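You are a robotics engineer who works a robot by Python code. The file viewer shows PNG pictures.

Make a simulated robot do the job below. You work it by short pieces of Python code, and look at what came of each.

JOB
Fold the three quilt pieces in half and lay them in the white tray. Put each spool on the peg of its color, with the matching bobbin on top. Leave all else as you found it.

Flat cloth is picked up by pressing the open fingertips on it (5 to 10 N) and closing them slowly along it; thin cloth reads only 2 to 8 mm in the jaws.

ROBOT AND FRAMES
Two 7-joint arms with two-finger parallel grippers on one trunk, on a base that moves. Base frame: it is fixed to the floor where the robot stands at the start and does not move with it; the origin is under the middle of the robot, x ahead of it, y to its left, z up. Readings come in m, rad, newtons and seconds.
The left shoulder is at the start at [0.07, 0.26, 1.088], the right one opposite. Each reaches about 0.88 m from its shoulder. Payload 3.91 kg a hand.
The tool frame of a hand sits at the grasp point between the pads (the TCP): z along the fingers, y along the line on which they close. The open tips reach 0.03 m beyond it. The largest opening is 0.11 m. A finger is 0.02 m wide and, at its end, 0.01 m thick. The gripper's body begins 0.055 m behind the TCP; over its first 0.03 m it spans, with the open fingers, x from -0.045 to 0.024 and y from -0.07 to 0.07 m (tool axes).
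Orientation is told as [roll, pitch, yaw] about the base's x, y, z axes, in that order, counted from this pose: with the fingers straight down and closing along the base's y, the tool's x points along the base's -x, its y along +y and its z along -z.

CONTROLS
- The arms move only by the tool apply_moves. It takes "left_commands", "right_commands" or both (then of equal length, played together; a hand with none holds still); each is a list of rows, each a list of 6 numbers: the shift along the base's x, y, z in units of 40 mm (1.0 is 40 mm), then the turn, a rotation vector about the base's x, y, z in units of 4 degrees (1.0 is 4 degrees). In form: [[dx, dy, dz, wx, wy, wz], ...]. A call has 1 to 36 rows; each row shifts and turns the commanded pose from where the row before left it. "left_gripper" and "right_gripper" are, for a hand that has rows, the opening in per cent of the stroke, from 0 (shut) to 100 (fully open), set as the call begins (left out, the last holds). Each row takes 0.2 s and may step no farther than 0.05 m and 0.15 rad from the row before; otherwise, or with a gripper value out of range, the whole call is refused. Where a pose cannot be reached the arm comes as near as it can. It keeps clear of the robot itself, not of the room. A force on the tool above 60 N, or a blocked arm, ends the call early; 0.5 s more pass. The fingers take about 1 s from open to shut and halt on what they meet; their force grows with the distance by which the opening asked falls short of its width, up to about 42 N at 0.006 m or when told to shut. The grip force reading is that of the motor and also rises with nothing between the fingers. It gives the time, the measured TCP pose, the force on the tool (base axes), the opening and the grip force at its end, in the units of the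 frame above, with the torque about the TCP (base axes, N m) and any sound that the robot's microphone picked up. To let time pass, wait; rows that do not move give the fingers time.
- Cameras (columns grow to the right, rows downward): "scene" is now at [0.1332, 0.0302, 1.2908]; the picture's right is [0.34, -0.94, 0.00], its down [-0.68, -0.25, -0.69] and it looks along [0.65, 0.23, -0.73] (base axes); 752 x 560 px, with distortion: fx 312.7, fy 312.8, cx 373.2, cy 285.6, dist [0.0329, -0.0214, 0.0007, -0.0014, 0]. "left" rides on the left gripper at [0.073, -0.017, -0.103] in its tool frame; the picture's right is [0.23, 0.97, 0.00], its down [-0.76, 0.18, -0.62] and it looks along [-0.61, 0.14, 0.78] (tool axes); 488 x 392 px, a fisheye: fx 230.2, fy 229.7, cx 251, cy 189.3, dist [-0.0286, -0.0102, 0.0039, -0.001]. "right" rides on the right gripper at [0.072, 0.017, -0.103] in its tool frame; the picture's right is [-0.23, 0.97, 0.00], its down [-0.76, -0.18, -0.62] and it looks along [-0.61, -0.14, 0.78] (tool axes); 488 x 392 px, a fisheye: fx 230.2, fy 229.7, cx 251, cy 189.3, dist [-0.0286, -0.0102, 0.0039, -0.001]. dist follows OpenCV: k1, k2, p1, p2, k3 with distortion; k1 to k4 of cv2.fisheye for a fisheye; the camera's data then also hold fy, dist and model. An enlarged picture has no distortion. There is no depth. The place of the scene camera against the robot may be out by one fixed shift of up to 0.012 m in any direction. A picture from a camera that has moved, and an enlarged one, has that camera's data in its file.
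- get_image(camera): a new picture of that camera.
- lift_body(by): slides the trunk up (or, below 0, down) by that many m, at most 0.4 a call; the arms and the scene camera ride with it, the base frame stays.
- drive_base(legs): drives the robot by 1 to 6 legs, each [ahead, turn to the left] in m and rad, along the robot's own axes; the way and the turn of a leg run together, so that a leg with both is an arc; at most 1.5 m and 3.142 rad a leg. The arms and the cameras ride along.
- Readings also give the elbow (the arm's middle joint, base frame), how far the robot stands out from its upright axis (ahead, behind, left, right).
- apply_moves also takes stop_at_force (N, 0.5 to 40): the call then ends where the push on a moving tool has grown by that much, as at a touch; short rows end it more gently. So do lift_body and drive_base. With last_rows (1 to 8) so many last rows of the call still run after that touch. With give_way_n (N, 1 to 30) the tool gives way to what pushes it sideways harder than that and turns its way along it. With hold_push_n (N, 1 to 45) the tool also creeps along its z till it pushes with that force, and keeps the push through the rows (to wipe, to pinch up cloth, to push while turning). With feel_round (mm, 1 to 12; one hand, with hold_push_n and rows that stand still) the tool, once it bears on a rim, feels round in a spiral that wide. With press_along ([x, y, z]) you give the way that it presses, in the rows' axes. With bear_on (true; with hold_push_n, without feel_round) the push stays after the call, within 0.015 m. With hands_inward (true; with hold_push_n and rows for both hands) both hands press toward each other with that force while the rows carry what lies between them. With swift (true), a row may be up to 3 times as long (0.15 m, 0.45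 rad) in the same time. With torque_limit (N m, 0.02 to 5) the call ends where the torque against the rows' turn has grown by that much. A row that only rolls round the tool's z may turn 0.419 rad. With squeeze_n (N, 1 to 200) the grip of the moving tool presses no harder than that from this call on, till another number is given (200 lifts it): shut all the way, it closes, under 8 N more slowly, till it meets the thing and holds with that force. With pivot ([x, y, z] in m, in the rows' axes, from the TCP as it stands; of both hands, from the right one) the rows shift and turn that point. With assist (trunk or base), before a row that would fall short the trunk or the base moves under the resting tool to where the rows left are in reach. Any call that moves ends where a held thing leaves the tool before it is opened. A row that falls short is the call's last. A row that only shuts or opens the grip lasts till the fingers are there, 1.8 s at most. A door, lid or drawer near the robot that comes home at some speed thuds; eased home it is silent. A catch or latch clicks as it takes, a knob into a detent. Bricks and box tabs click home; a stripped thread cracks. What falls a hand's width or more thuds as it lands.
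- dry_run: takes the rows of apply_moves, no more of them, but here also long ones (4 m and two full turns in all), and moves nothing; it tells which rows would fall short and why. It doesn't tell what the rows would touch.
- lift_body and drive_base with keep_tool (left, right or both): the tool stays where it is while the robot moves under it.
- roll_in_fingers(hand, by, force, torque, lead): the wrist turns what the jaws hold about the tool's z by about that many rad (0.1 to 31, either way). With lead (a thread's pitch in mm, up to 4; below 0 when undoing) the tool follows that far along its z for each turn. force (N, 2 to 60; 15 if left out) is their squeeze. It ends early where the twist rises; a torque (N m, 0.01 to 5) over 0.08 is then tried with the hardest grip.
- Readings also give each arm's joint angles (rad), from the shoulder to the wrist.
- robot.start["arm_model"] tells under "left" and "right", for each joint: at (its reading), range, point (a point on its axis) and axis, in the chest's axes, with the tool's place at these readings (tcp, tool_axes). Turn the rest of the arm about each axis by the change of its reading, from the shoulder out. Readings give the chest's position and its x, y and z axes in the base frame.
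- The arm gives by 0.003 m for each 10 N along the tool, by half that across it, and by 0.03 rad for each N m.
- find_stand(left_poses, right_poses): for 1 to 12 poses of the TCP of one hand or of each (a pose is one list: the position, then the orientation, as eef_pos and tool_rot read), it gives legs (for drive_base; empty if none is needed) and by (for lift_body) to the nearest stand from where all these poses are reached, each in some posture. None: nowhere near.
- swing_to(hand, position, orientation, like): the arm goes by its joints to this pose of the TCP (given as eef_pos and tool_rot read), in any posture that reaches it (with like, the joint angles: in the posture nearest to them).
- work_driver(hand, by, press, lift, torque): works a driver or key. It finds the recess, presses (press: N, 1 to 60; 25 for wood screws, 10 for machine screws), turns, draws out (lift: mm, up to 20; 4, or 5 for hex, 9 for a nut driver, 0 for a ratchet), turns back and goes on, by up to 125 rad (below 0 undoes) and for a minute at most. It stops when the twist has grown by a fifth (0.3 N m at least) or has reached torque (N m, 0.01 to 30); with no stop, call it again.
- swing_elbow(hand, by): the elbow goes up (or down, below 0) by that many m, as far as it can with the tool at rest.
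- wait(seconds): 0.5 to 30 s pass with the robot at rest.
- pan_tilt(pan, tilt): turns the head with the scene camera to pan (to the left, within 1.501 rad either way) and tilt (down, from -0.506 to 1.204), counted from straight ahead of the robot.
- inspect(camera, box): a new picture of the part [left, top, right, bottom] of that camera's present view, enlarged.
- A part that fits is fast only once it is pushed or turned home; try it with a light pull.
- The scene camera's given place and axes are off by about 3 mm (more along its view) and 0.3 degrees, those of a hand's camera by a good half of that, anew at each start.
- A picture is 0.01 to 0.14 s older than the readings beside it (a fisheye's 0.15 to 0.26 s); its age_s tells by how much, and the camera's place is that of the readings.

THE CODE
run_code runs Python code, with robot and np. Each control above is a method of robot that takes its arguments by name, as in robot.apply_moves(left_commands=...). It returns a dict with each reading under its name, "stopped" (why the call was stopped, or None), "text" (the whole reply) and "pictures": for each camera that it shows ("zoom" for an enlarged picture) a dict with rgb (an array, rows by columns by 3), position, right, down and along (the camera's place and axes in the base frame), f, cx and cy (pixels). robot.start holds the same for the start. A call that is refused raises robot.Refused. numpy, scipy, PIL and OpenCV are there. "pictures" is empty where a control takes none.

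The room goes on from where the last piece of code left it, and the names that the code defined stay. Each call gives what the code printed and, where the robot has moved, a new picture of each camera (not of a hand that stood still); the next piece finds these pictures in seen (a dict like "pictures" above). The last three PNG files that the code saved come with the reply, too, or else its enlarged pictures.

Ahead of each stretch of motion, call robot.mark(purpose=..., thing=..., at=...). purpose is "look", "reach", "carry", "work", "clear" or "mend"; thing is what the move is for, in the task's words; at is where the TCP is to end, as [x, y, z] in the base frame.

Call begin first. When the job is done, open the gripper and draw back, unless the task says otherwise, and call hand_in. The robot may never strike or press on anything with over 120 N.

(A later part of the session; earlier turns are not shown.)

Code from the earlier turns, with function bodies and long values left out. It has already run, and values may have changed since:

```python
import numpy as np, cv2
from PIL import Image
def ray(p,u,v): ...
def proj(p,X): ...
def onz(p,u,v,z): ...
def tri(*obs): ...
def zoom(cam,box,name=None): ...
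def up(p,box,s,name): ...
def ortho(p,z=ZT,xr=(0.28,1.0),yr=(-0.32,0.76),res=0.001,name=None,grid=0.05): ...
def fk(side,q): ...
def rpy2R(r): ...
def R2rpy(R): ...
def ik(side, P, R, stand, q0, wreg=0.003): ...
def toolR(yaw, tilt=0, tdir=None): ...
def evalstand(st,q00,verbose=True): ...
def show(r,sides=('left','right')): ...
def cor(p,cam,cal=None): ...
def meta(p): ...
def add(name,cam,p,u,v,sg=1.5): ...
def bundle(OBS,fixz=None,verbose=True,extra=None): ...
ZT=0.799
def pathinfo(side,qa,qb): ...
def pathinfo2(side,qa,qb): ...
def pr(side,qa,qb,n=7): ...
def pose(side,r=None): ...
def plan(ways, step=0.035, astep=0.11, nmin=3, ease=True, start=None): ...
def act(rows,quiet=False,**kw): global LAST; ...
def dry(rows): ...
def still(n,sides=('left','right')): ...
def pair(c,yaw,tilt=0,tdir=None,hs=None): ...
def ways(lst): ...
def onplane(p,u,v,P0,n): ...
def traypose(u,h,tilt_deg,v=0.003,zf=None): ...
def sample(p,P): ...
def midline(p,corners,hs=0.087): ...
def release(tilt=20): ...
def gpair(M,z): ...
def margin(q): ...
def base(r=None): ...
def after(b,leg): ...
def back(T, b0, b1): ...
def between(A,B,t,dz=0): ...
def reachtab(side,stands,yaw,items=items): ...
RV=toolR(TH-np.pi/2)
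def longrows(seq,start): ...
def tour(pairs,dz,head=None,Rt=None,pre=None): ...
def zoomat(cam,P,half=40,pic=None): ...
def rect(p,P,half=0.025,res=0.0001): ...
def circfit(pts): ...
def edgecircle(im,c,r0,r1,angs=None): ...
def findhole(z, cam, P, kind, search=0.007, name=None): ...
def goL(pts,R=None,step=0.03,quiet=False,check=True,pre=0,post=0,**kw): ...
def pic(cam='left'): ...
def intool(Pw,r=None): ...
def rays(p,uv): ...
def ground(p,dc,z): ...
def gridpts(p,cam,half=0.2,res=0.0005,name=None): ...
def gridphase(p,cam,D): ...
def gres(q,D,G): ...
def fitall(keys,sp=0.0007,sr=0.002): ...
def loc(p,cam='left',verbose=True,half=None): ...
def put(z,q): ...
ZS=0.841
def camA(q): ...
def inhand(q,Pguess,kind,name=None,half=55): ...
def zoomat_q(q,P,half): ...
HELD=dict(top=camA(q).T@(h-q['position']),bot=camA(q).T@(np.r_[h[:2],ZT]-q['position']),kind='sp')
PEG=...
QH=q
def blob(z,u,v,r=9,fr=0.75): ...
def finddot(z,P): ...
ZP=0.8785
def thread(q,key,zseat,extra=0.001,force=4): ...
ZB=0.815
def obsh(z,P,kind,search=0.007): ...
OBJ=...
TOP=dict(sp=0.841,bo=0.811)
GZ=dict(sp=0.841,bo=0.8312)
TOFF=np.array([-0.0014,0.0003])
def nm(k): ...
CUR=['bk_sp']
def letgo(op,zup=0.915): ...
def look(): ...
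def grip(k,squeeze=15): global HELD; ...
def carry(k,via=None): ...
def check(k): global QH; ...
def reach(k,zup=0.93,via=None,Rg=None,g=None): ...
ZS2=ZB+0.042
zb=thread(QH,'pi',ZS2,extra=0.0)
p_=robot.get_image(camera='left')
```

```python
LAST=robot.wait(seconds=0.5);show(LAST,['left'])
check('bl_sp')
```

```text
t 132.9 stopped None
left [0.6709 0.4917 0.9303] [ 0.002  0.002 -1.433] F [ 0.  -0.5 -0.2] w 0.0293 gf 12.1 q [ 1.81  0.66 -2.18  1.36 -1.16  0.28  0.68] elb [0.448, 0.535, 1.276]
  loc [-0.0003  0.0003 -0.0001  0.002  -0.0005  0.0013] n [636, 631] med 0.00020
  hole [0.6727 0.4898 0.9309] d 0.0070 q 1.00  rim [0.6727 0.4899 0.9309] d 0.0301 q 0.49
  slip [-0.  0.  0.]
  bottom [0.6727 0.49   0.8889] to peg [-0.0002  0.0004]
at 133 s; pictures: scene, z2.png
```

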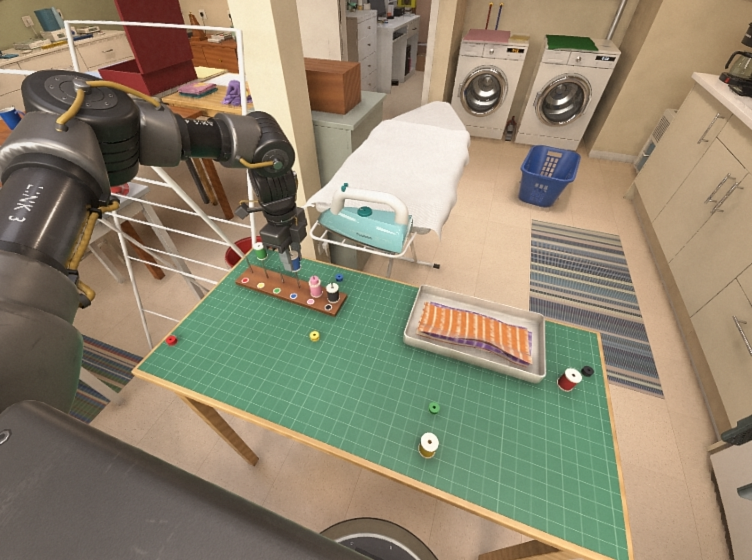

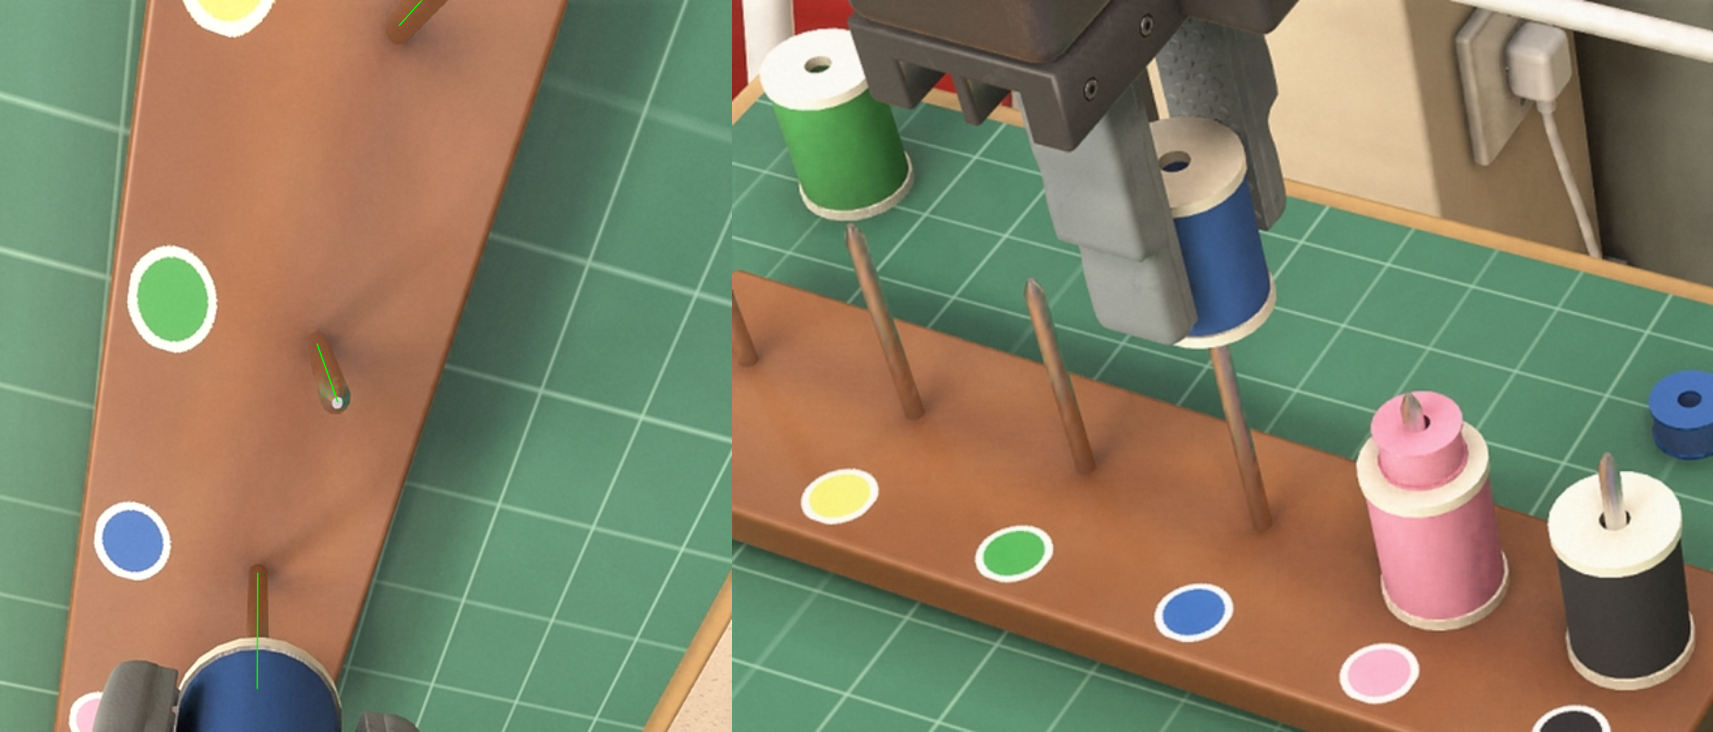

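```python
def carry(k,via=None,Rt=None,off=None):
    key=k[:2];p0,R=pose('left');off=HELD['off'] if off is None else off;Rt=R if Rt is None else Rt
    tg=np.r_[PEG[key],ZP+0.010]+off
    d=tg[:2]-p0[:2];L=np.linalg.norm(d);e=d/L;zt__=tg[2]+0.006
    dist=min(np.linalg.norm(np.array(v)-p0[:2]) for v in PEG.values())
    if dist<0.12: pts=[p0+[0,0,0.06],np.r_[p0[:2]+e*0.02,zt__-0.004]]
    else: pts=[p0+[0,0,0.035],np.r_[p0[:2]+e*min(0.3*dist,0.06),zt__-0.008]]
    pts2=(via or [])+[np.r_[tg[:2]-e*min(0.025,0.25*L),zt__],tg]
    robot.mark(purpose='carry',thing=nm(k),at=[tg[0],tg[1],off[2]+(ZB if k[3:]=='sp' else ZS2)])
    goL([(p,R) for p in pts]+[(p,Rt) for p in pts2],step=0.03,post=2)
zb=thread(QH,'bl',ZB,extra=0.0)
assert zb<ZB+0.002
reach('bl_bo');grip('bl_bo',squeeze=14);carry('bl_bo');check('bl_bo')
```

```text
bottom [0.6727 0.49   0.8889] correction [-0.0002  0.0004] gap 0.0104
t 136.5 stopped None
left [0.6709 0.4924 0.8567] [ 0.002  0.002 -1.433] F [ 0.  -0.4  0.7] w 0.0293 gf 12.2 q [ 1.66  0.64 -2.18  1.27 -1.05  0.22  0.66] elb [0.459, 0.529, 1.228]
  bottom now at 0.8153 (seat 0.8150)
t 139.7 stopped None
left [0.7592 0.4254 0.8307] [ 0.002 -0.007 -1.433] F [ 0.1 -0.5  0.2] w 0.0493 gf 0.1 q [ 1.53  0.28 -2.25  0.75 -1.03  0.46  0.6 ] elb [0.528, 0.413, 1.183]
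  loc [-0.0008  0.0001 -0.      0.003  -0.0002 -0.0009] n [198, 159] med 0.00014
  hole [0.7613 0.4252 0.811 ] d 0.0060 q 1.00  rim [0.7612 0.4252 0.811 ] d 0.0206 q 1.00
  before grip, in tool [-0.0003  0.002   0.0197]
t 142.4 stopped None
left [0.7596 0.4254 0.8309] [ 0.    -0.005 -1.428] F [ 0.  -0.6  0.2] w 0.0197 gf 12.5 q [ 1.53  0.27 -2.25  0.74 -1.03  0.47  0.6 ] elb [0.529, 0.411, 1.182]
  loc [-0.0006  0.0003  0.      0.003   0.0009  0.0017] n [180, 144] med 0.00015
  hole [0.7609 0.4251 0.811 ] d 0.0060 q 1.00  rim [0.7609 0.4251 0.811 ] d 0.0206 q 0.69
  held, in tool [-0.0004  0.0013  0.0199]
t 144.5 stopped None
left [0.6707 0.4903 0.9205] [ 0.    -0.005 -1.428] F [ 0.2 -0.5  0.2] w 0.0197 gf 12.5 q [ 1.77  0.68 -2.12  1.34 -1.18  0.25  0.66] elb [0.448, 0.538, 1.262]
  loc [-0.0002 -0.0001 -0.0001  0.0008  0.001   0.0023] n [550, 572] med 0.00018
  hole [0.6725 0.4903 0.9007] d 0.0060 q 1.00  rim [0.6725 0.4903 0.9007] d 0.0206 q 0.57
  slip [-0.  0.  0.]
  bottom [0.6725 0.4902 0.8887] to peg [-0.      0.0002]
at 145 s; pictures: scene, left, z1.png, z2.png
```

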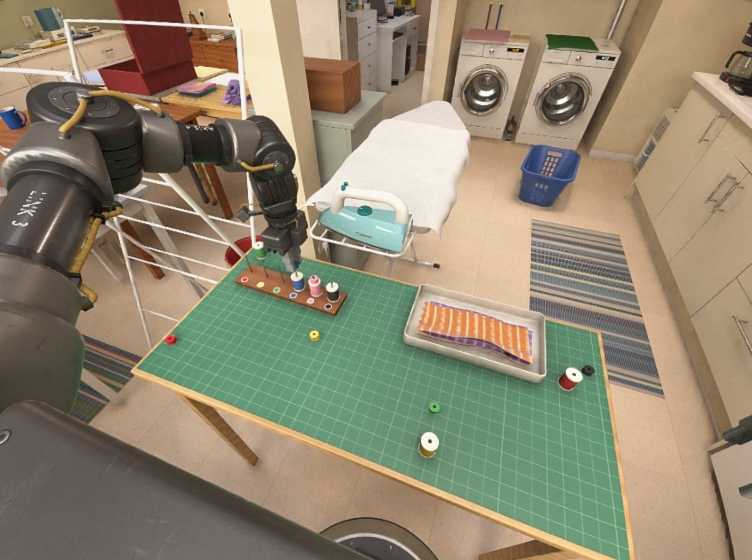

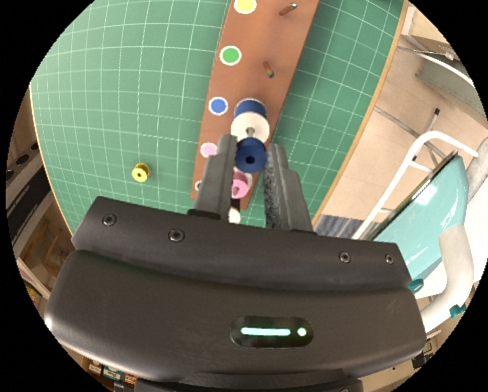

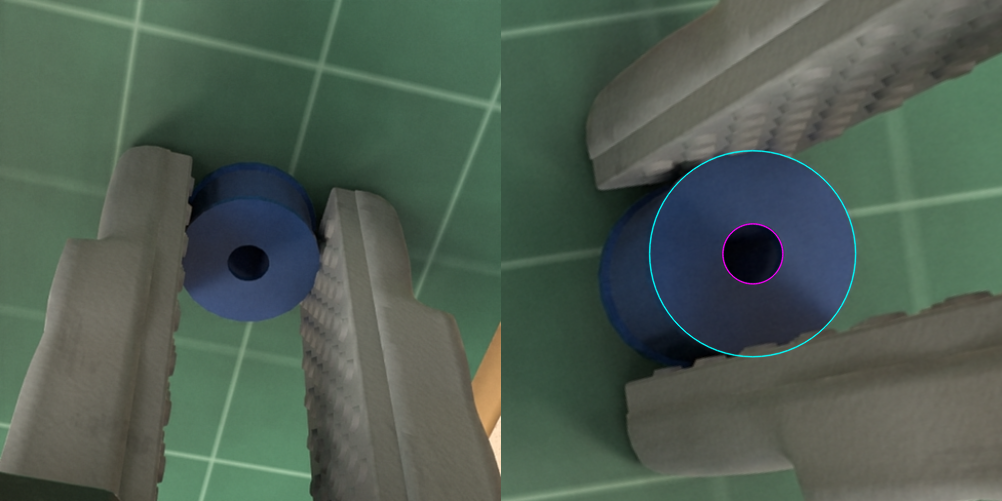

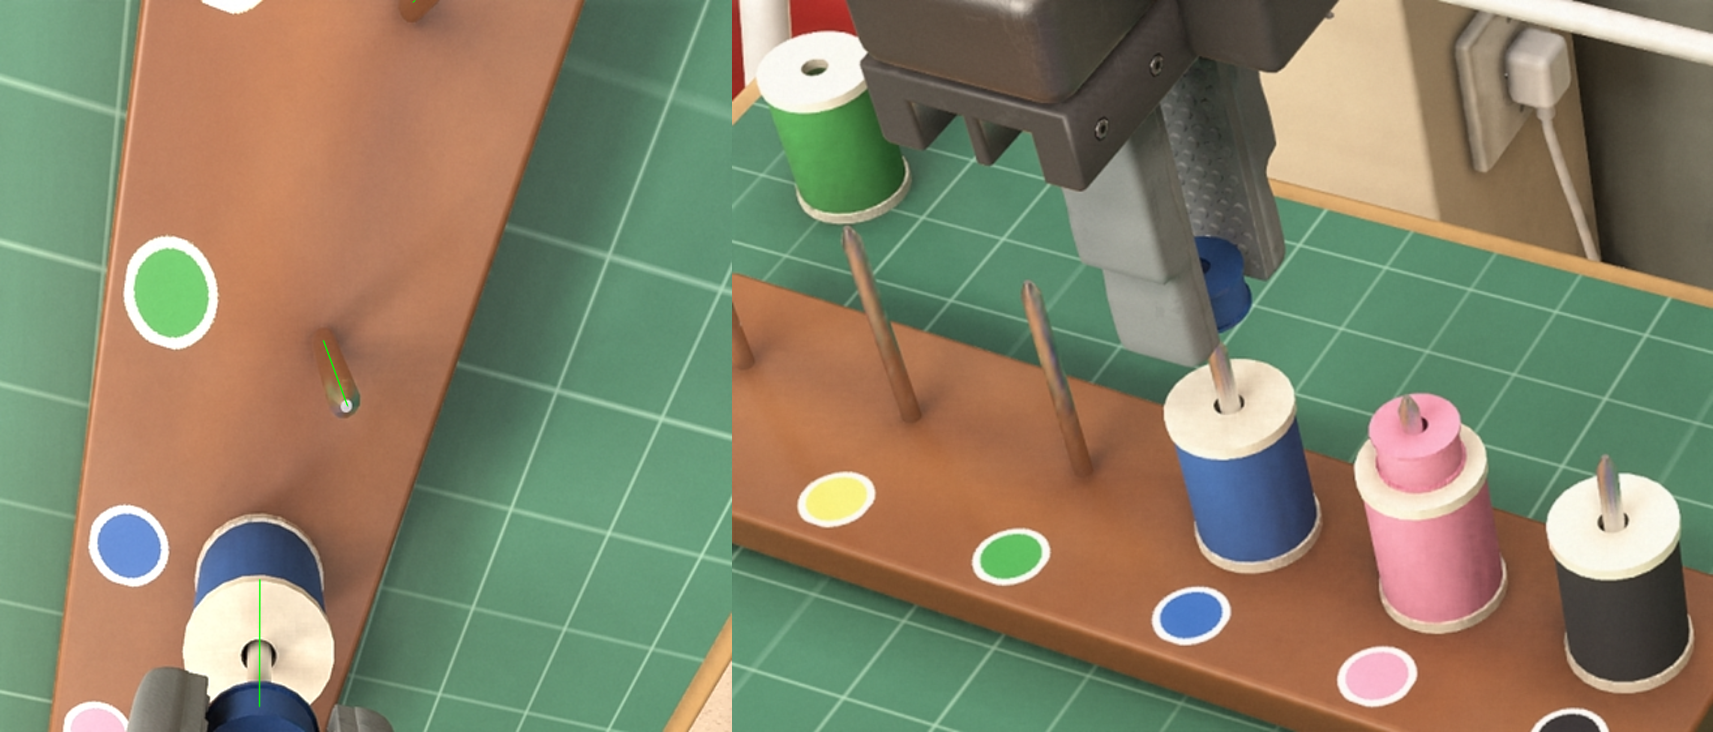

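```python
zb=thread(QH,'bl',ZS2,extra=0.0)
assert zb<ZS2+0.002
yw=np.radians(-102);xd=np.array([-np.cos(yw),-np.sin(yw),0]);RG_=toolR(yw,np.radians(20),xd)
gG=np.r_[np.array(OBJ['gr_sp'])+TOFF,0.8305]-0.019*RG_[:,2];print(gG)
p0,R=pose('left')
pts=[(np.r_[p0[:2],0.914],R),(np.r_[p0[:2]+[0.008,0.028],0.935],R),(np.r_[gG[:2]-[0.008,0.028],0.935],RG_),(np.r_[gG[:2],0.91],RG_),(gG,RG_)]
rows=plan({'left':pts},step=0.03);t=dry(rows)
for P_,R_ in pts[2:]:
    q_,e,ps=ik('left',P_,R_,(0.145,0.01,0.1486,1.22),np.array(LAST['left_joint angles']));print(q_.round(2),round(e,4),ps[3].round(2),ps[5].round(2))
```

```text
bottom [0.6725 0.4902 0.8887] correction [-0.      0.0002] gap 0.0102
t 146.5 stopped None
left [0.6715 0.4906 0.8895] [ 0.    -0.005 -1.428] F [ 0.2 -0.4 -0.1] w 0.0197 gf 12.0 q [ 1.71  0.66 -2.12  1.31 -1.14  0.23  0.65] elb [0.453, 0.535, 1.242]
  bottom now at 0.8577 (seat 0.8570)
[0.7301 0.6708 0.8484]
dry: every row is in reach
[ 1.76  0.52 -2.49  0.87 -1.02  0.29  0.09] 0.0001 [0.48 0.5  1.26] [0.71 0.58 1.11]
[ 1.64  0.47 -2.53  0.61 -0.97  0.41 -0.01] 0.0003 [0.49 0.48 1.22] [0.72 0.61 1.09]
[ 1.45  0.41 -2.53  0.39 -0.9   0.47 -0.01] 0.0008 [0.5  0.46 1.15] [0.72 0.61 1.03]
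at 147 s; pictures: scene, left
```

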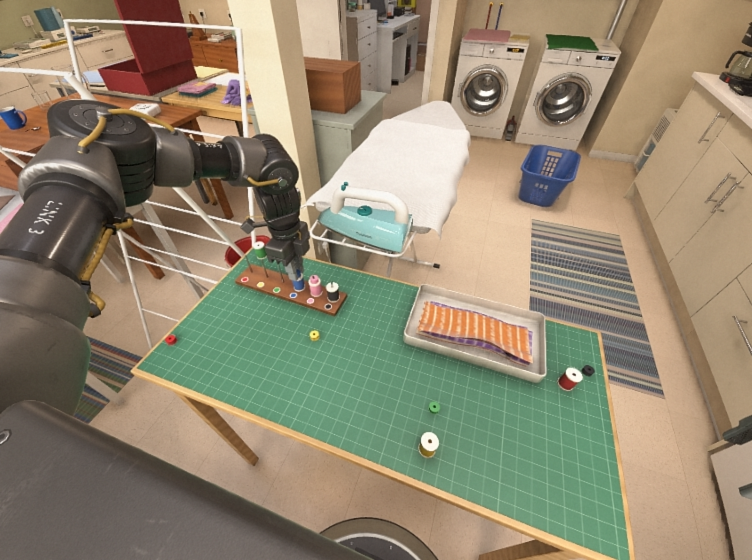

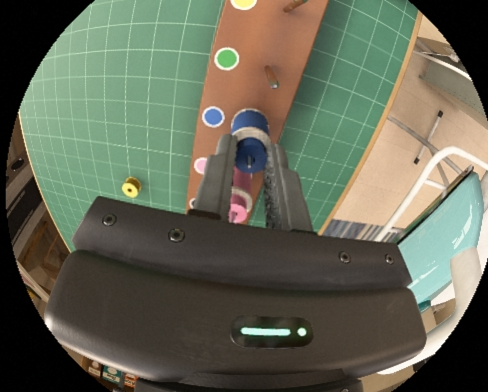

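```python
yw=np.radians(-110);xd=np.array([-np.cos(yw),-np.sin(yw),0]);RG_=toolR(yw,np.radians(22),xd)
gG=np.r_[np.array(OBJ['gr_sp'])+TOFF,0.8315]-0.019*RG_[:,2];print(gG)
pts=[(np.r_[p0[:2],0.914],R),(np.r_[p0[:2]+[0.008,0.028],0.935],R),(np.r_[gG[:2]-[0.008,0.028],0.932],RG_),(np.r_[gG[:2],0.895],RG_)]
t=dry(plan({'left':pts+[(gG,RG_)]},step=0.03))
assert 'every row' in t
robot.mark(purpose='clear',thing='blue bobbin',at=list(pts[0][0]))
act(still(2,('left',)),left_gripper=50,quiet=True)
robot.mark(purpose='reach',thing='green spool',at=list(gG));CUR[0]='gr_sp'
goL(pts,step=0.03,post=1)
q=look();h=inhand(q,np.r_[OBJ['gr_sp'],ZS],'sp',name='z1.png');print(h,intool(h))
Image.fromarray(zoomat('scene',[0.70,0.64,0.88],50)['rgb']).save('z2.png')
```

```text
[0.7291 0.6705 0.8491]
dry: every row is in reach
t 150.3 stopped None
left [0.7286 0.6706 0.8957] [ 0.005  0.382 -1.918] F [ 0.5 -0.8  0.1] w 0.0545 gf 0.1 q [ 1.58  0.57 -2.17  0.65 -1.06  0.1  -0.29] elb [0.477, 0.508, 1.205]
  loc [ 0.0002 -0.0003  0.0006  0.0025 -0.0004 -0.    ] n [159, 171] med 0.00014
  hole [0.7321 0.6765 0.841 ] d 0.0069 q 0.93  rim [0.7322 0.6766 0.841 ] d 0.0302 q 0.93
[0.7321 0.6765 0.841 ] [-0.0141  0.0011  0.0533]
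at 150 s; pictures: scene, left, z1.png, z2.png
```

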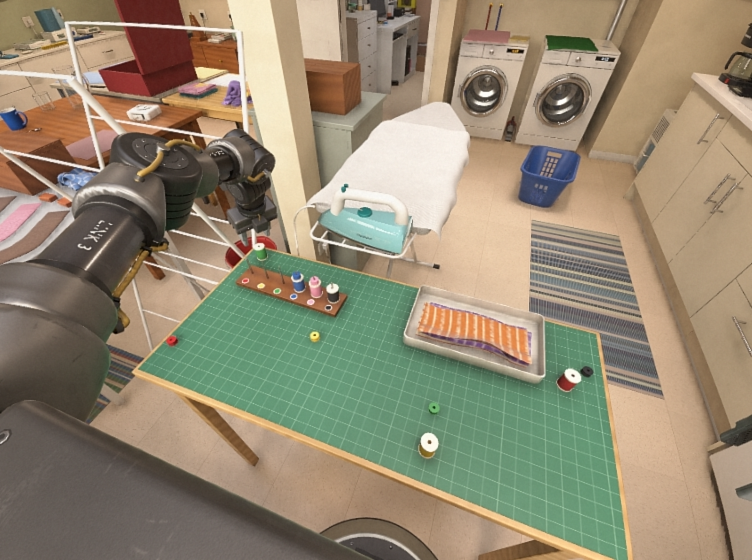

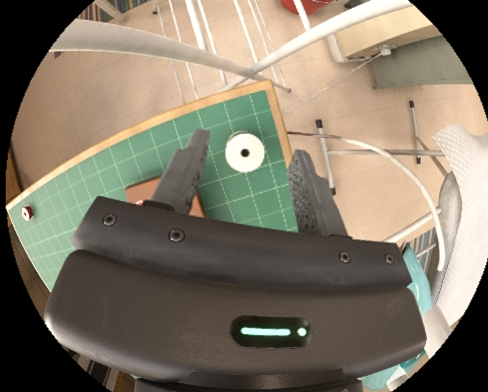

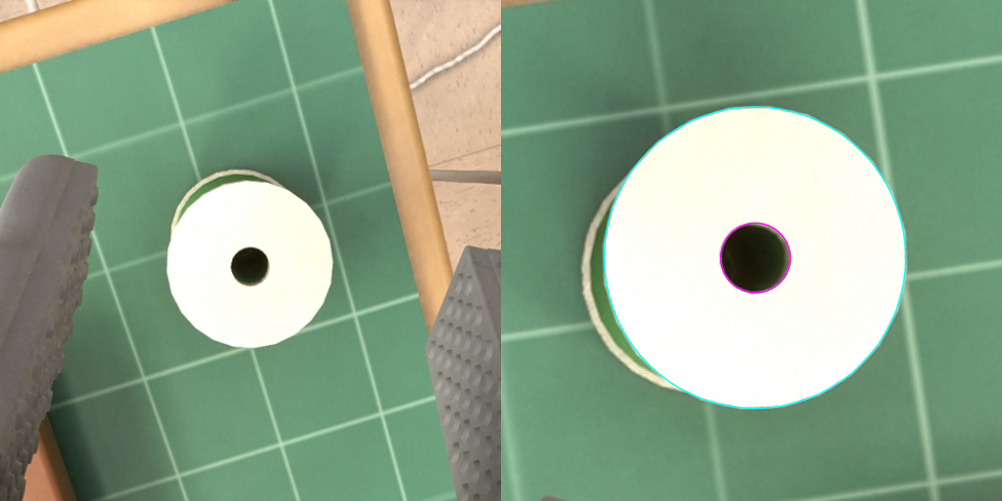

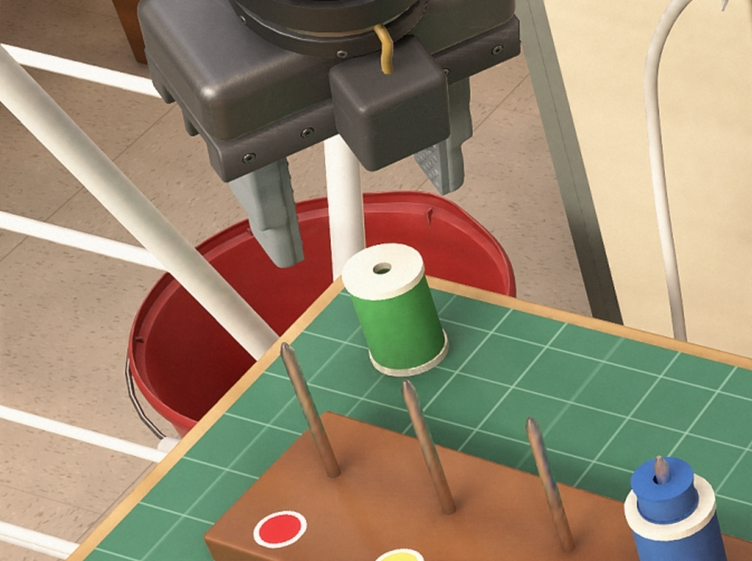

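```python
OBJ['gr_sp']=list(h[:2]);gG=np.r_[h[:2]+[-0.0012,0.0005],0.8315]-0.019*RG_[:,2]
goL([(gG,RG_)],step=0.018)
def grip(k,squeeze=15,x0=0.0):
    global HELD
    kind=k[3:]
    q=look();h=inhand(q,np.r_[OBJ[k],TOP[kind]],kind);it=intool(h);print('  before grip, in tool',it)
    if abs(it[0]-x0)>0.0045 or abs(it[1])>0.006: raise RuntimeError('off centre')
    act(still(2,('left',)),left_gripper=0,squeeze_n=squeeze)
    w=LAST['left_gripper_width'];assert abs(w-dict(sp=0.0293,bo=0.02)[kind])<0.003,w
    q=look();h=inhand(q,h,kind,name='z1.png');print('  held, in tool',intool(h))
    HELD=dict(top=camA(q).T@(h-q['position']),bot=camA(q).T@(np.r_[h[:2],ZT]-q['position']),kind=kind,off=pose('left')[0]-np.r_[h[:2],ZT])
grip('gr_sp',squeeze=18,x0=0.003);carry('gr_sp');check('gr_sp')
```

```text
t 151.6 stopped None
left [0.7293 0.6703 0.8481] [-0.002  0.387 -1.92 ] F [ 0.4 -0.7  0. ] w 0.0545 gf 0.1 q [ 1.46  0.51 -2.19  0.51 -0.98  0.15 -0.3 ] elb [0.486, 0.488, 1.1651]
  loc [-0.0004  0.0003 -0.0025  0.0001 -0.0002  0.0009] n [111, 89] med 0.00008
  hole [0.7322 0.6767 0.841 ] d 0.0070 q 1.00  rim [0.7322 0.6768 0.841 ] d 0.0301 q 0.93
  before grip, in tool [0.0038 0.0005 0.0092]
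t 153.5 stopped None
left [0.7295 0.6702 0.8488] [-0.002  0.389 -1.92 ] F [ 0.1 -0.5  0.4] w 0.0284 gf 14.4 q [ 1.46  0.51 -2.19  0.51 -0.99  0.15 -0.3 ] elb [0.487, 0.488, 1.165]
  loc [-0.0003 -0.0002 -0.0001  0.0007  0.001   0.0016] n [92, 80] med 0.00010
  hole [0.7337 0.6763 0.841 ] d 0.0071 q 1.00  rim [0.7336 0.6764 0.841 ] d 0.0302 q 0.75
  held, in tool [0.0037 0.0018 0.0099]
t 156.0 stopped None
left [0.6623 0.534  0.9381] [-0.002  0.388 -1.918] F [ 0.4 -1.   0. ] w 0.0284 gf 14.7 q [ 1.8   0.7  -2.12  1.53 -1.3  -0.18  0.32] elb [0.439, 0.545, 1.272]
  loc [ 0.      0.0001 -0.      0.0022  0.0004  0.001 ] n [720, 758] med 0.00018
  hole [0.6666 0.5399 0.9303] d 0.0071 q 1.00  rim [0.6666 0.54   0.9303] d 0.0302 q 0.68
  slip [-0.  0.  0.]
  bottom [0.6666 0.5399 0.8883] to peg [0.0004 0.0002]
at 156 s; pictures: scene, left, z1.png, z2.png
```

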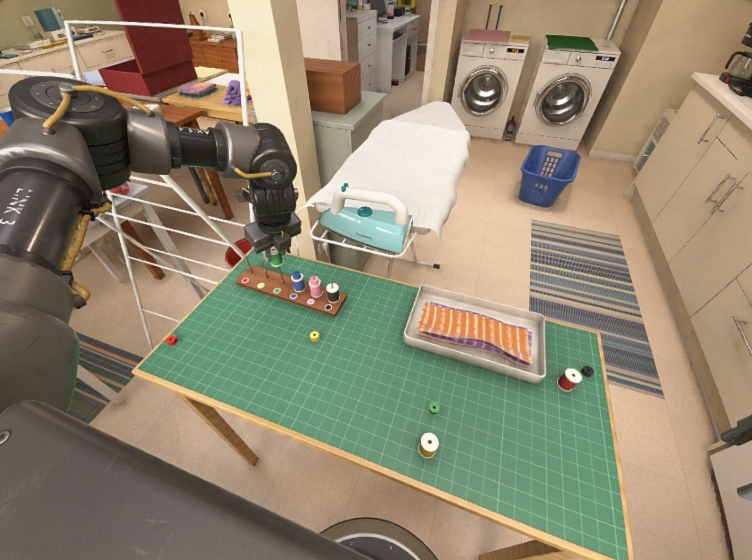

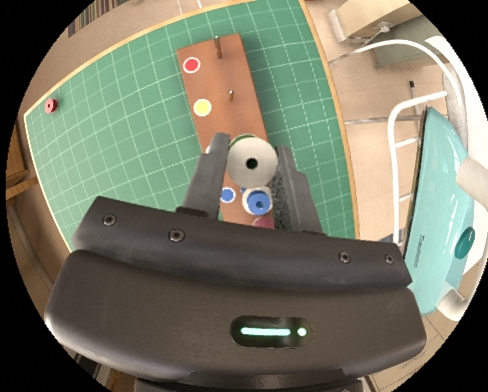

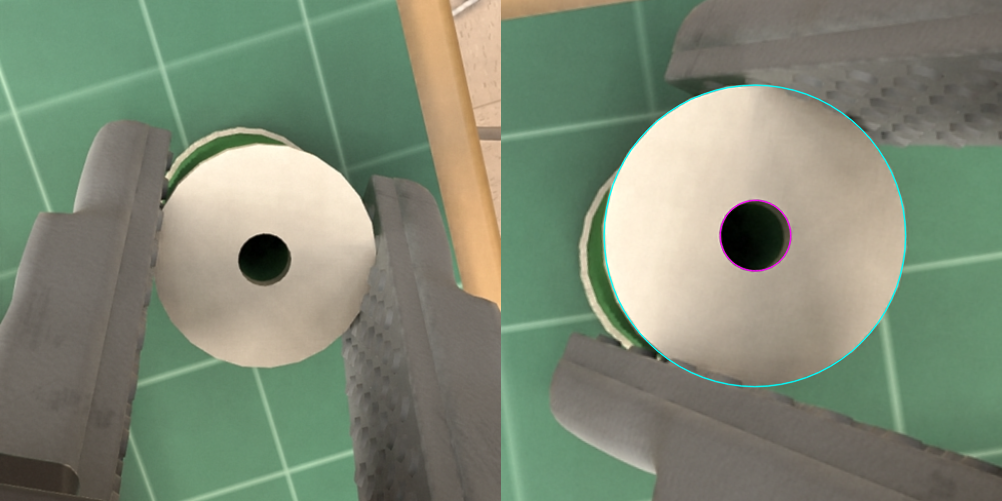

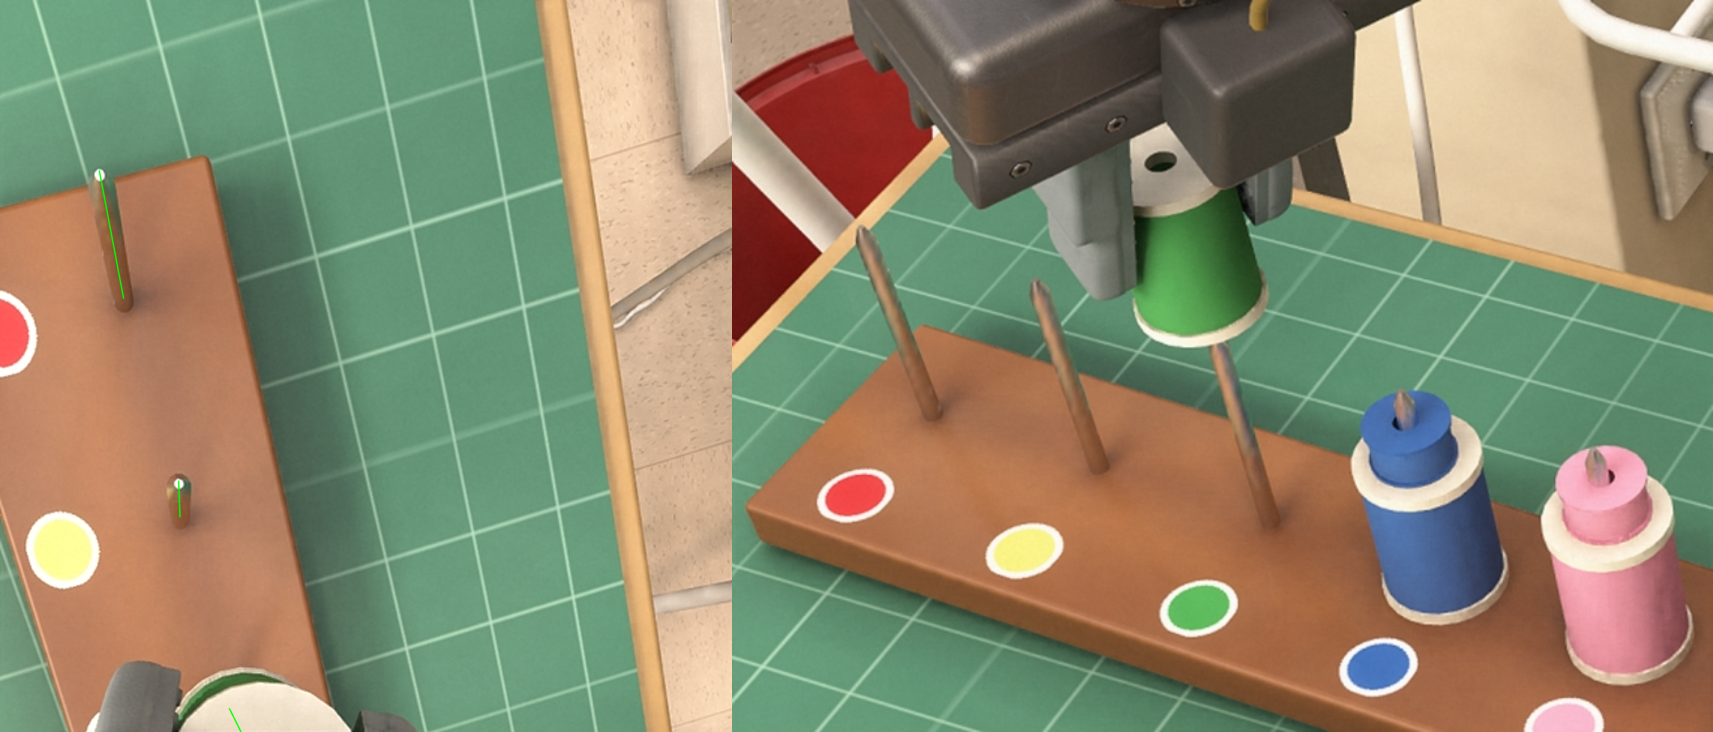

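```python
zb=thread(QH,'gr',ZB,extra=0.0)
assert zb<ZB+0.002
reach('gr_bo',zup=0.932);grip('gr_bo',squeeze=14);carry('gr_bo');check('gr_bo')
```

```text
bottom [0.6666 0.5399 0.8883] correction [0.0004 0.0002] gap 0.0098
t 159.6 stopped None
left [0.6634 0.5341 0.8651] [-0.002  0.389 -1.92 ] F [ 0.1 -0.5  0.1] w 0.0284 gf 14.8 q [ 1.65  0.68 -2.13  1.45 -1.18 -0.25  0.3 ] elb [0.451, 0.539, 1.225]
  bottom now at 0.8153 (seat 0.8150)
t 165.2 stopped None
left [0.5425 0.0651 0.8307] [-0.002 -0.003 -1.431] F [ 0.1 -0.4  0.2] w 0.0493 gf 0.1 q [ 1.57 -0.08 -2.04  1.78 -1.11 -0.1   1.83] elb [0.554, 0.275, 1.202]
  loc [-0.0001 -0.0006  0.0003 -0.0015 -0.0019 -0.0001] n [460, 459] med 0.00016
  hole [0.5446 0.0655 0.811 ] d 0.0060 q 1.00  rim [0.5446 0.0655 0.811 ] d 0.0206 q 0.97
  before grip, in tool [0.0002 0.0022 0.0197]
t 167.9 stopped None
left [0.5421 0.0654 0.8306] [-0.002 -0.002 -1.431] F [ 0.3 -0.3  0. ] w 0.0191 gf 12.6 q [ 1.56 -0.08 -2.04  1.78 -1.12 -0.1   1.83] elb [0.554, 0.275, 1.202]
  loc [-0.0003 -0.0006 -0.0003 -0.002  -0.0014  0.0005] n [468, 473] med 0.00016
  hole [0.5432 0.0655 0.811 ] d 0.0060 q 1.00  rim [0.5432 0.0655 0.811 ] d 0.0207 q 0.58
  held, in tool [-0.      0.0011  0.0196]
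t 172.4 stopped None
left [0.6661 0.5406 0.9201] [-0.003 -0.003 -1.431] F [-0.1 -0.6  0.1] w 0.0191 gf 11.9 q [ 1.78  0.71 -2.2   1.23 -1.16  0.31  0.53] elb [0.439, 0.547, 1.264]
  loc [-0.0001 -0.0002 -0.0004 -0.0013 -0.0001  0.001 ] n [554, 579] med 0.00018
  hole [0.6677 0.5407 0.9008] d 0.0060 q 1.00  rim [0.6677 0.5407 0.9008] d 0.0206 q 0.55
  slip [-0.  0.  0.]
  bottom [0.6677 0.5407 0.8888] to peg [-0.0008 -0.0006]
at 172 s; pictures: scene, left, z1.png, z2.png
```

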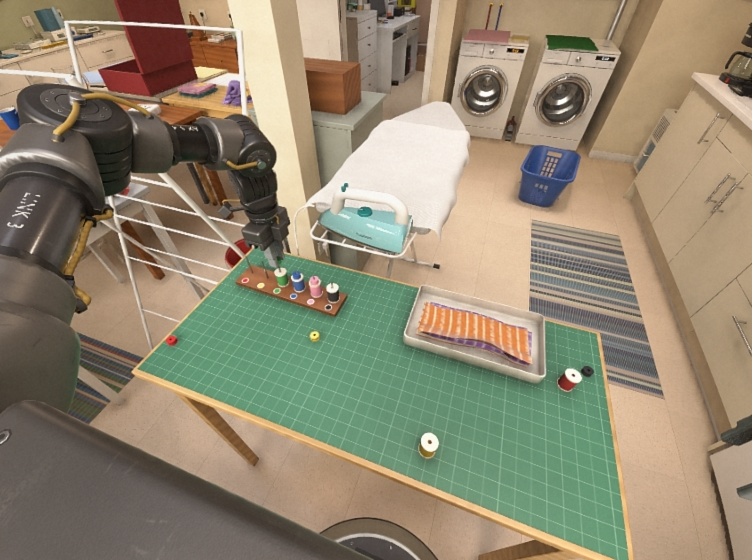

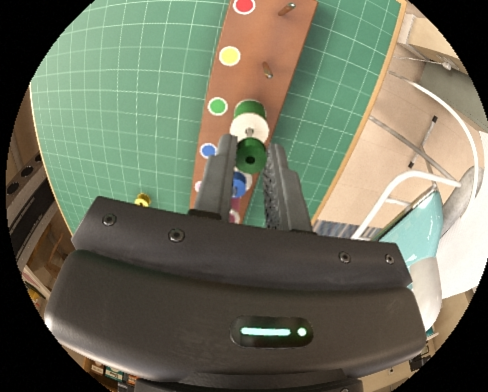

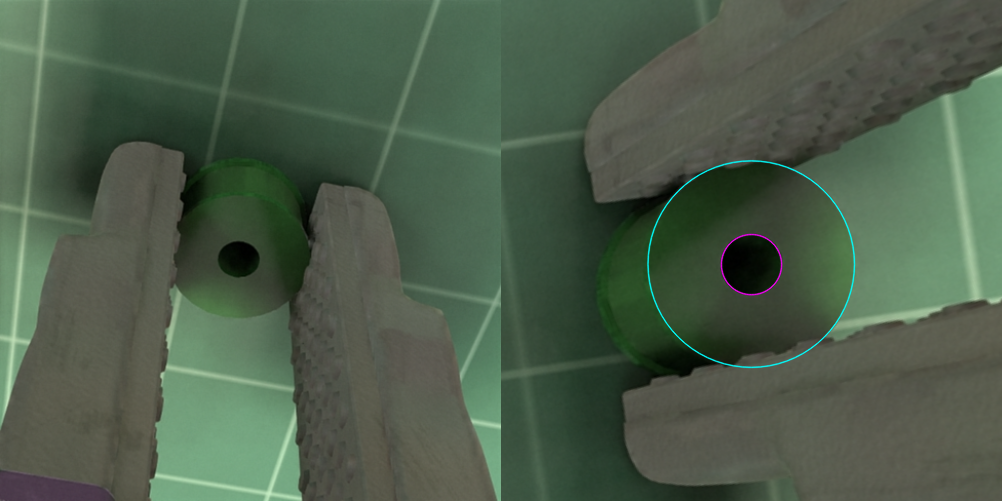

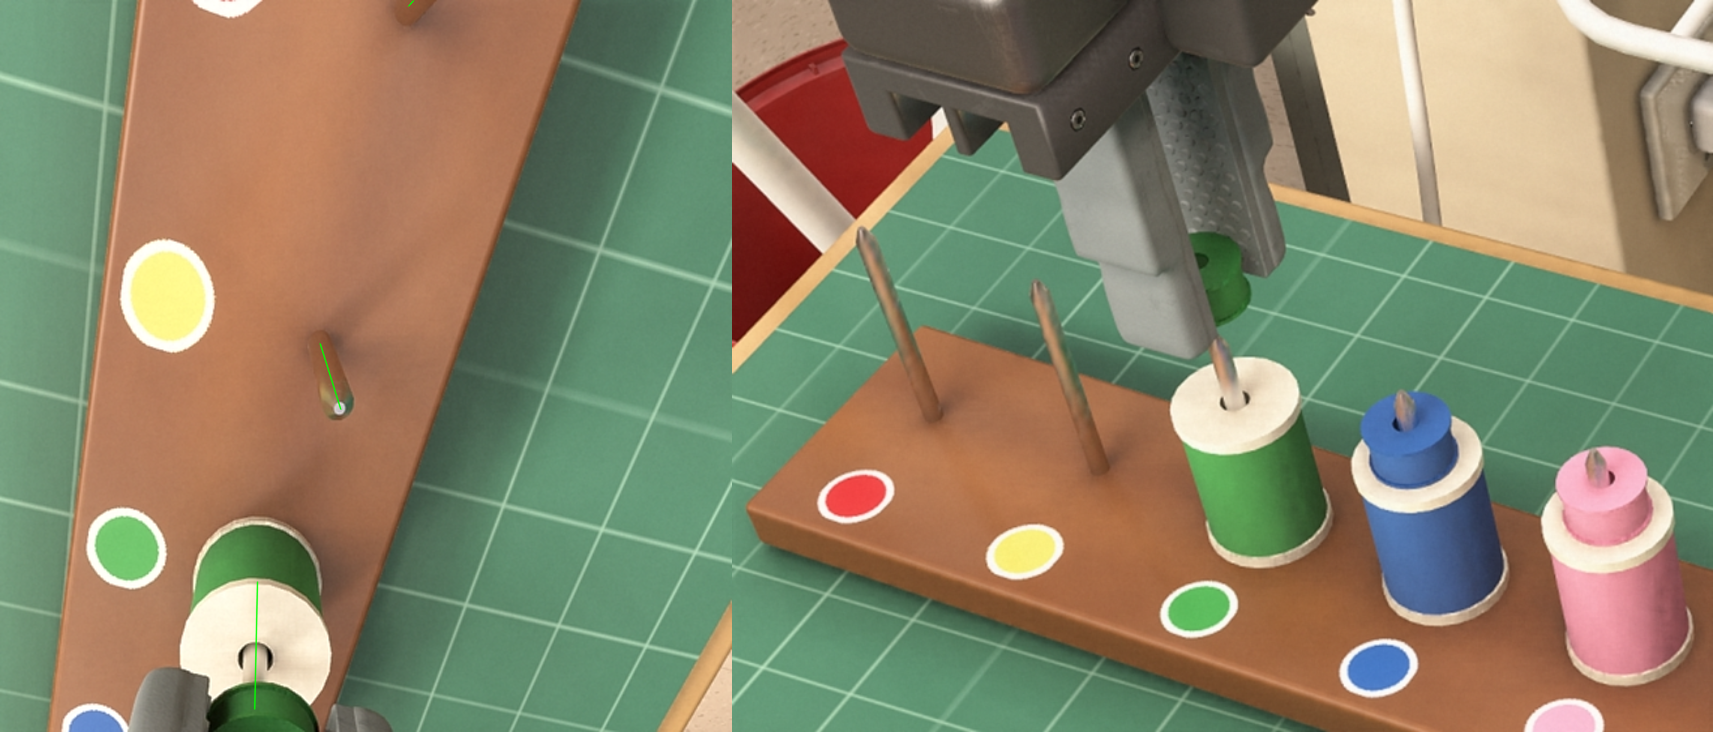

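```python
zb=thread(QH,'gr',ZS2,extra=0.0003)
assert zb<ZS2+0.002
reach('ye_sp');grip('ye_sp');carry('ye_sp');check('ye_sp')
```

```text
bottom [0.6677 0.5407 0.8888] correction [-0.0008 -0.0006] gap 0.0103
t 175.0 stopped stopped in row 8 (left hand): the force on the tool changed by as much as was asked; the commanded pose now lies on the row's line, as far along as the tool got
left [0.6656 0.5395 0.8885] [-0.002 -0.003 -1.429] F [-0.1 -0.1  1.1] w 0.0191 gf 12.3 q [ 1.69  0.71 -2.13  1.2  -1.15  0.26  0.51] elb [0.442, 0.547, 1.238]
  bottom now at 0.8572 (seat 0.8570)
t 180.4 stopped None
left [0.469  0.0498 0.8407] [ 0.     0.002 -1.44 ] F [ 0.1 -0.6  0.2] w 0.0551 gf 0.1 q [ 1.56 -0.16 -2.01  2.   -1.17 -0.18  2.1 ] elb [0.553, 0.246, 1.202]
  loc [-0.0005 -0.0008 -0.0006 -0.0016 -0.0006  0.0009] n [345, 331] med 0.00013
  hole [0.4707 0.0506 0.841 ] d 0.0070 q 1.00  rim [0.4707 0.0506 0.841 ] d 0.0300 q 0.49
  before grip, in tool [ 0.0005  0.0018 -0.0003]
t 183.0 stopped None
left [0.4693 0.0504 0.8407] [-0.002  0.002 -1.437] F [ 0.2 -0.5  0. ] w 0.0296 gf 12.3 q [ 1.56 -0.16 -2.01  2.   -1.17 -0.18  2.1 ] elb [0.553, 0.247, 1.202]
  loc [-0.0008 -0.0009 -0.0002 -0.0024  0.0002  0.002 ] n [350, 332] med 0.00014
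  hole [0.4702 0.0502 0.841 ] d 0.0070 q 0.88  rim [0.4702 0.0502 0.841 ] d 0.0300 q 0.43
  held, in tool [-0.0003  0.0008 -0.0003]
t 188.5 stopped None
left [0.6602 0.59   0.9305] [ 0.003  0.002 -1.436] F [ 0.3 -0.7  0. ] w 0.0296 gf 12.5 q [ 1.79  0.74 -2.22  1.11 -1.18  0.35  0.38] elb [0.4289, 0.556, 1.264]
  loc [-0.0009  0.0009 -0.0003  0.0012  0.0017  0.0022] n [583, 628] med 0.00017
  hole [0.6614 0.589  0.9317] d 0.0070 q 1.00  rim [0.6615 0.589  0.9317] d 0.0299 q 0.50
  slip [ 0. -0.  0.]
  bottom [0.6617 0.5892 0.8897] to peg [-0.0002  0.0005]
at 188 s; pictures: scene, left, z1.png, z2.png
```

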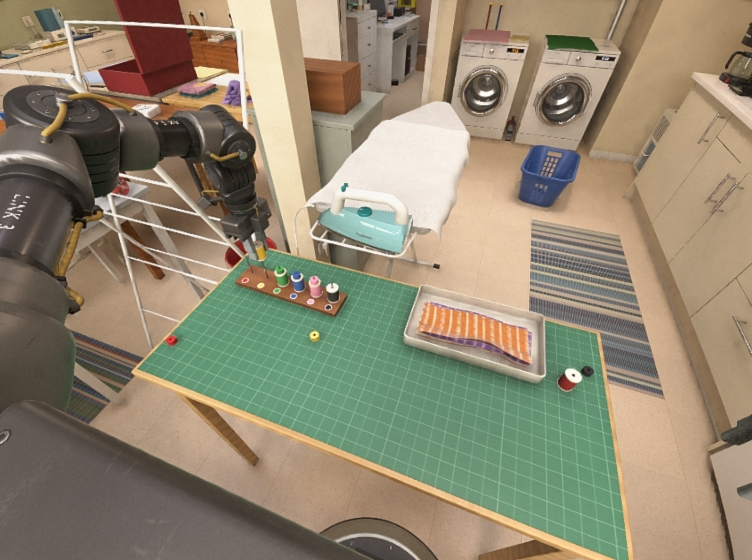

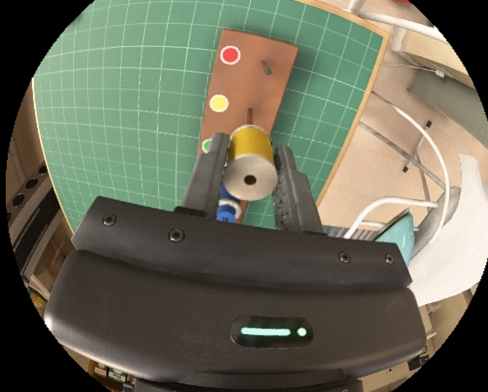

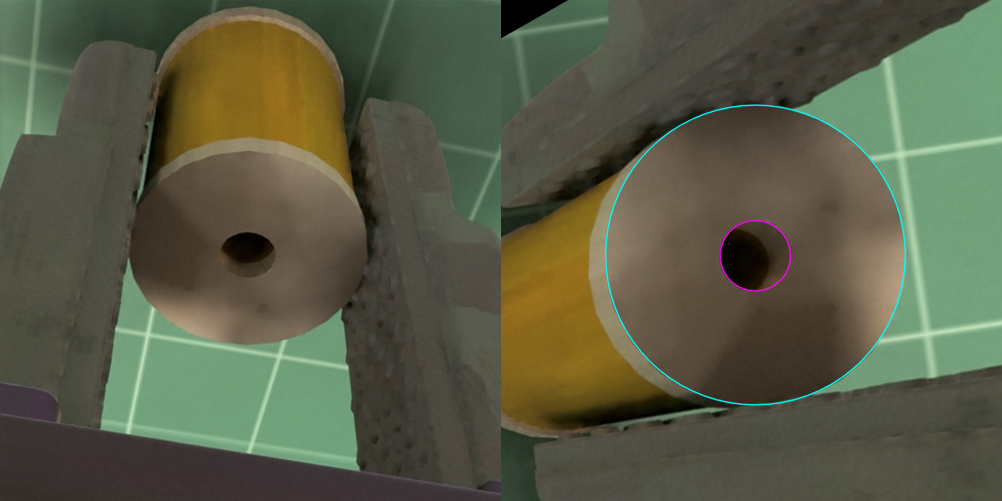

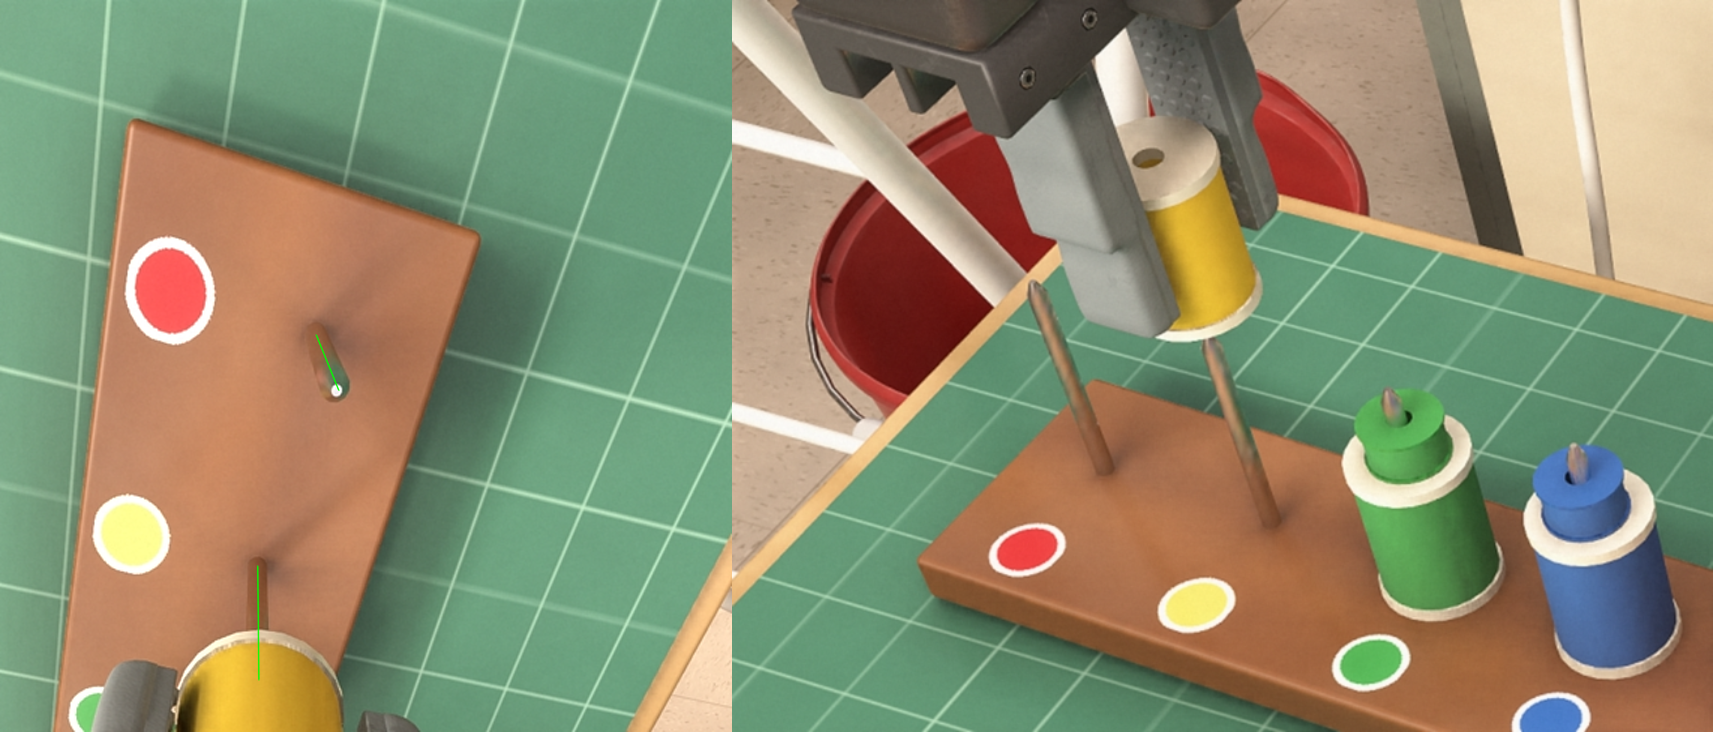

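```python
zb=thread(QH,'ye',ZB,extra=0.0)
assert zb<ZB+0.002
reach('ye_bo');grip('ye_bo',squeeze=14);carry('ye_bo');check('ye_bo')
```

```text
bottom [0.6617 0.5892 0.8897] correction [-0.0002  0.0005] gap 0.0112
t 192.1 stopped None
left [0.6597 0.5909 0.8567] [ 0.003  0.003 -1.436] F [ 0.2 -0.5  1.6] w 0.0296 gf 13.0 q [ 1.6   0.72 -2.13  1.01 -1.1   0.3   0.34] elb [0.439, 0.551, 1.211]
  bottom now at 0.8159 (seat 0.8150)
t 196.4 stopped None
left [0.5707 0.3721 0.8306] [-0.004  0.    -1.429] F [ 0.3 -0.4  0.3] w 0.0496 gf 0.0 q [ 1.55  0.7  -2.01  1.84 -1.13 -0.13  1.11] elb [0.447, 0.542, 1.199]
  loc [ 0.0001 -0.     -0.0009 -0.0012 -0.0024 -0.0008] n [429, 421] med 0.00018
  hole [0.5715 0.3722 0.811 ] d 0.0060 q 1.00  rim [0.5715 0.3722 0.811 ] d 0.0206 q 1.00
  before grip, in tool [0.     0.0009 0.0196]
t 199.1 stopped None
left [0.5706 0.3723 0.8303] [-0.004  0.    -1.429] F [ 0.1 -0.6  0.6] w 0.0194 gf 11.8 q [ 1.55  0.7  -2.01  1.84 -1.13 -0.13  1.11] elb [0.447, 0.542, 1.199]
  loc [-0.0002 -0.0004 -0.0001 -0.001  -0.0013  0.0006] n [433, 438] med 0.00018
  hole [0.572 0.372 0.811] d 0.0060 q 1.00  rim [0.572 0.372 0.811] d 0.0206 q 0.58
  held, in tool [-0.0005  0.0014  0.0193]
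t 202.3 stopped None
left [0.6599 0.5902 0.9203] [ 0.002  0.    -1.431] F [ 0.2 -0.6  0.1] w 0.0194 gf 11.6 q [ 1.75  0.74 -2.19  1.09 -1.18  0.34  0.37] elb [0.431, 0.556, 1.255]
  loc [ 0.0005  0.0002 -0.      0.0005 -0.0029 -0.0029] n [577, 602] med 0.00016
  hole [0.6617 0.5898 0.9013] d 0.0060 q 1.00  rim [0.6617 0.5898 0.9013] d 0.0206 q 0.52
  slip [-0. -0.  0.]
  bottom [0.6617 0.5898 0.8893] to peg [-0.0002 -0.0001]
at 202 s; pictures: scene, left, z1.png, z2.png
```

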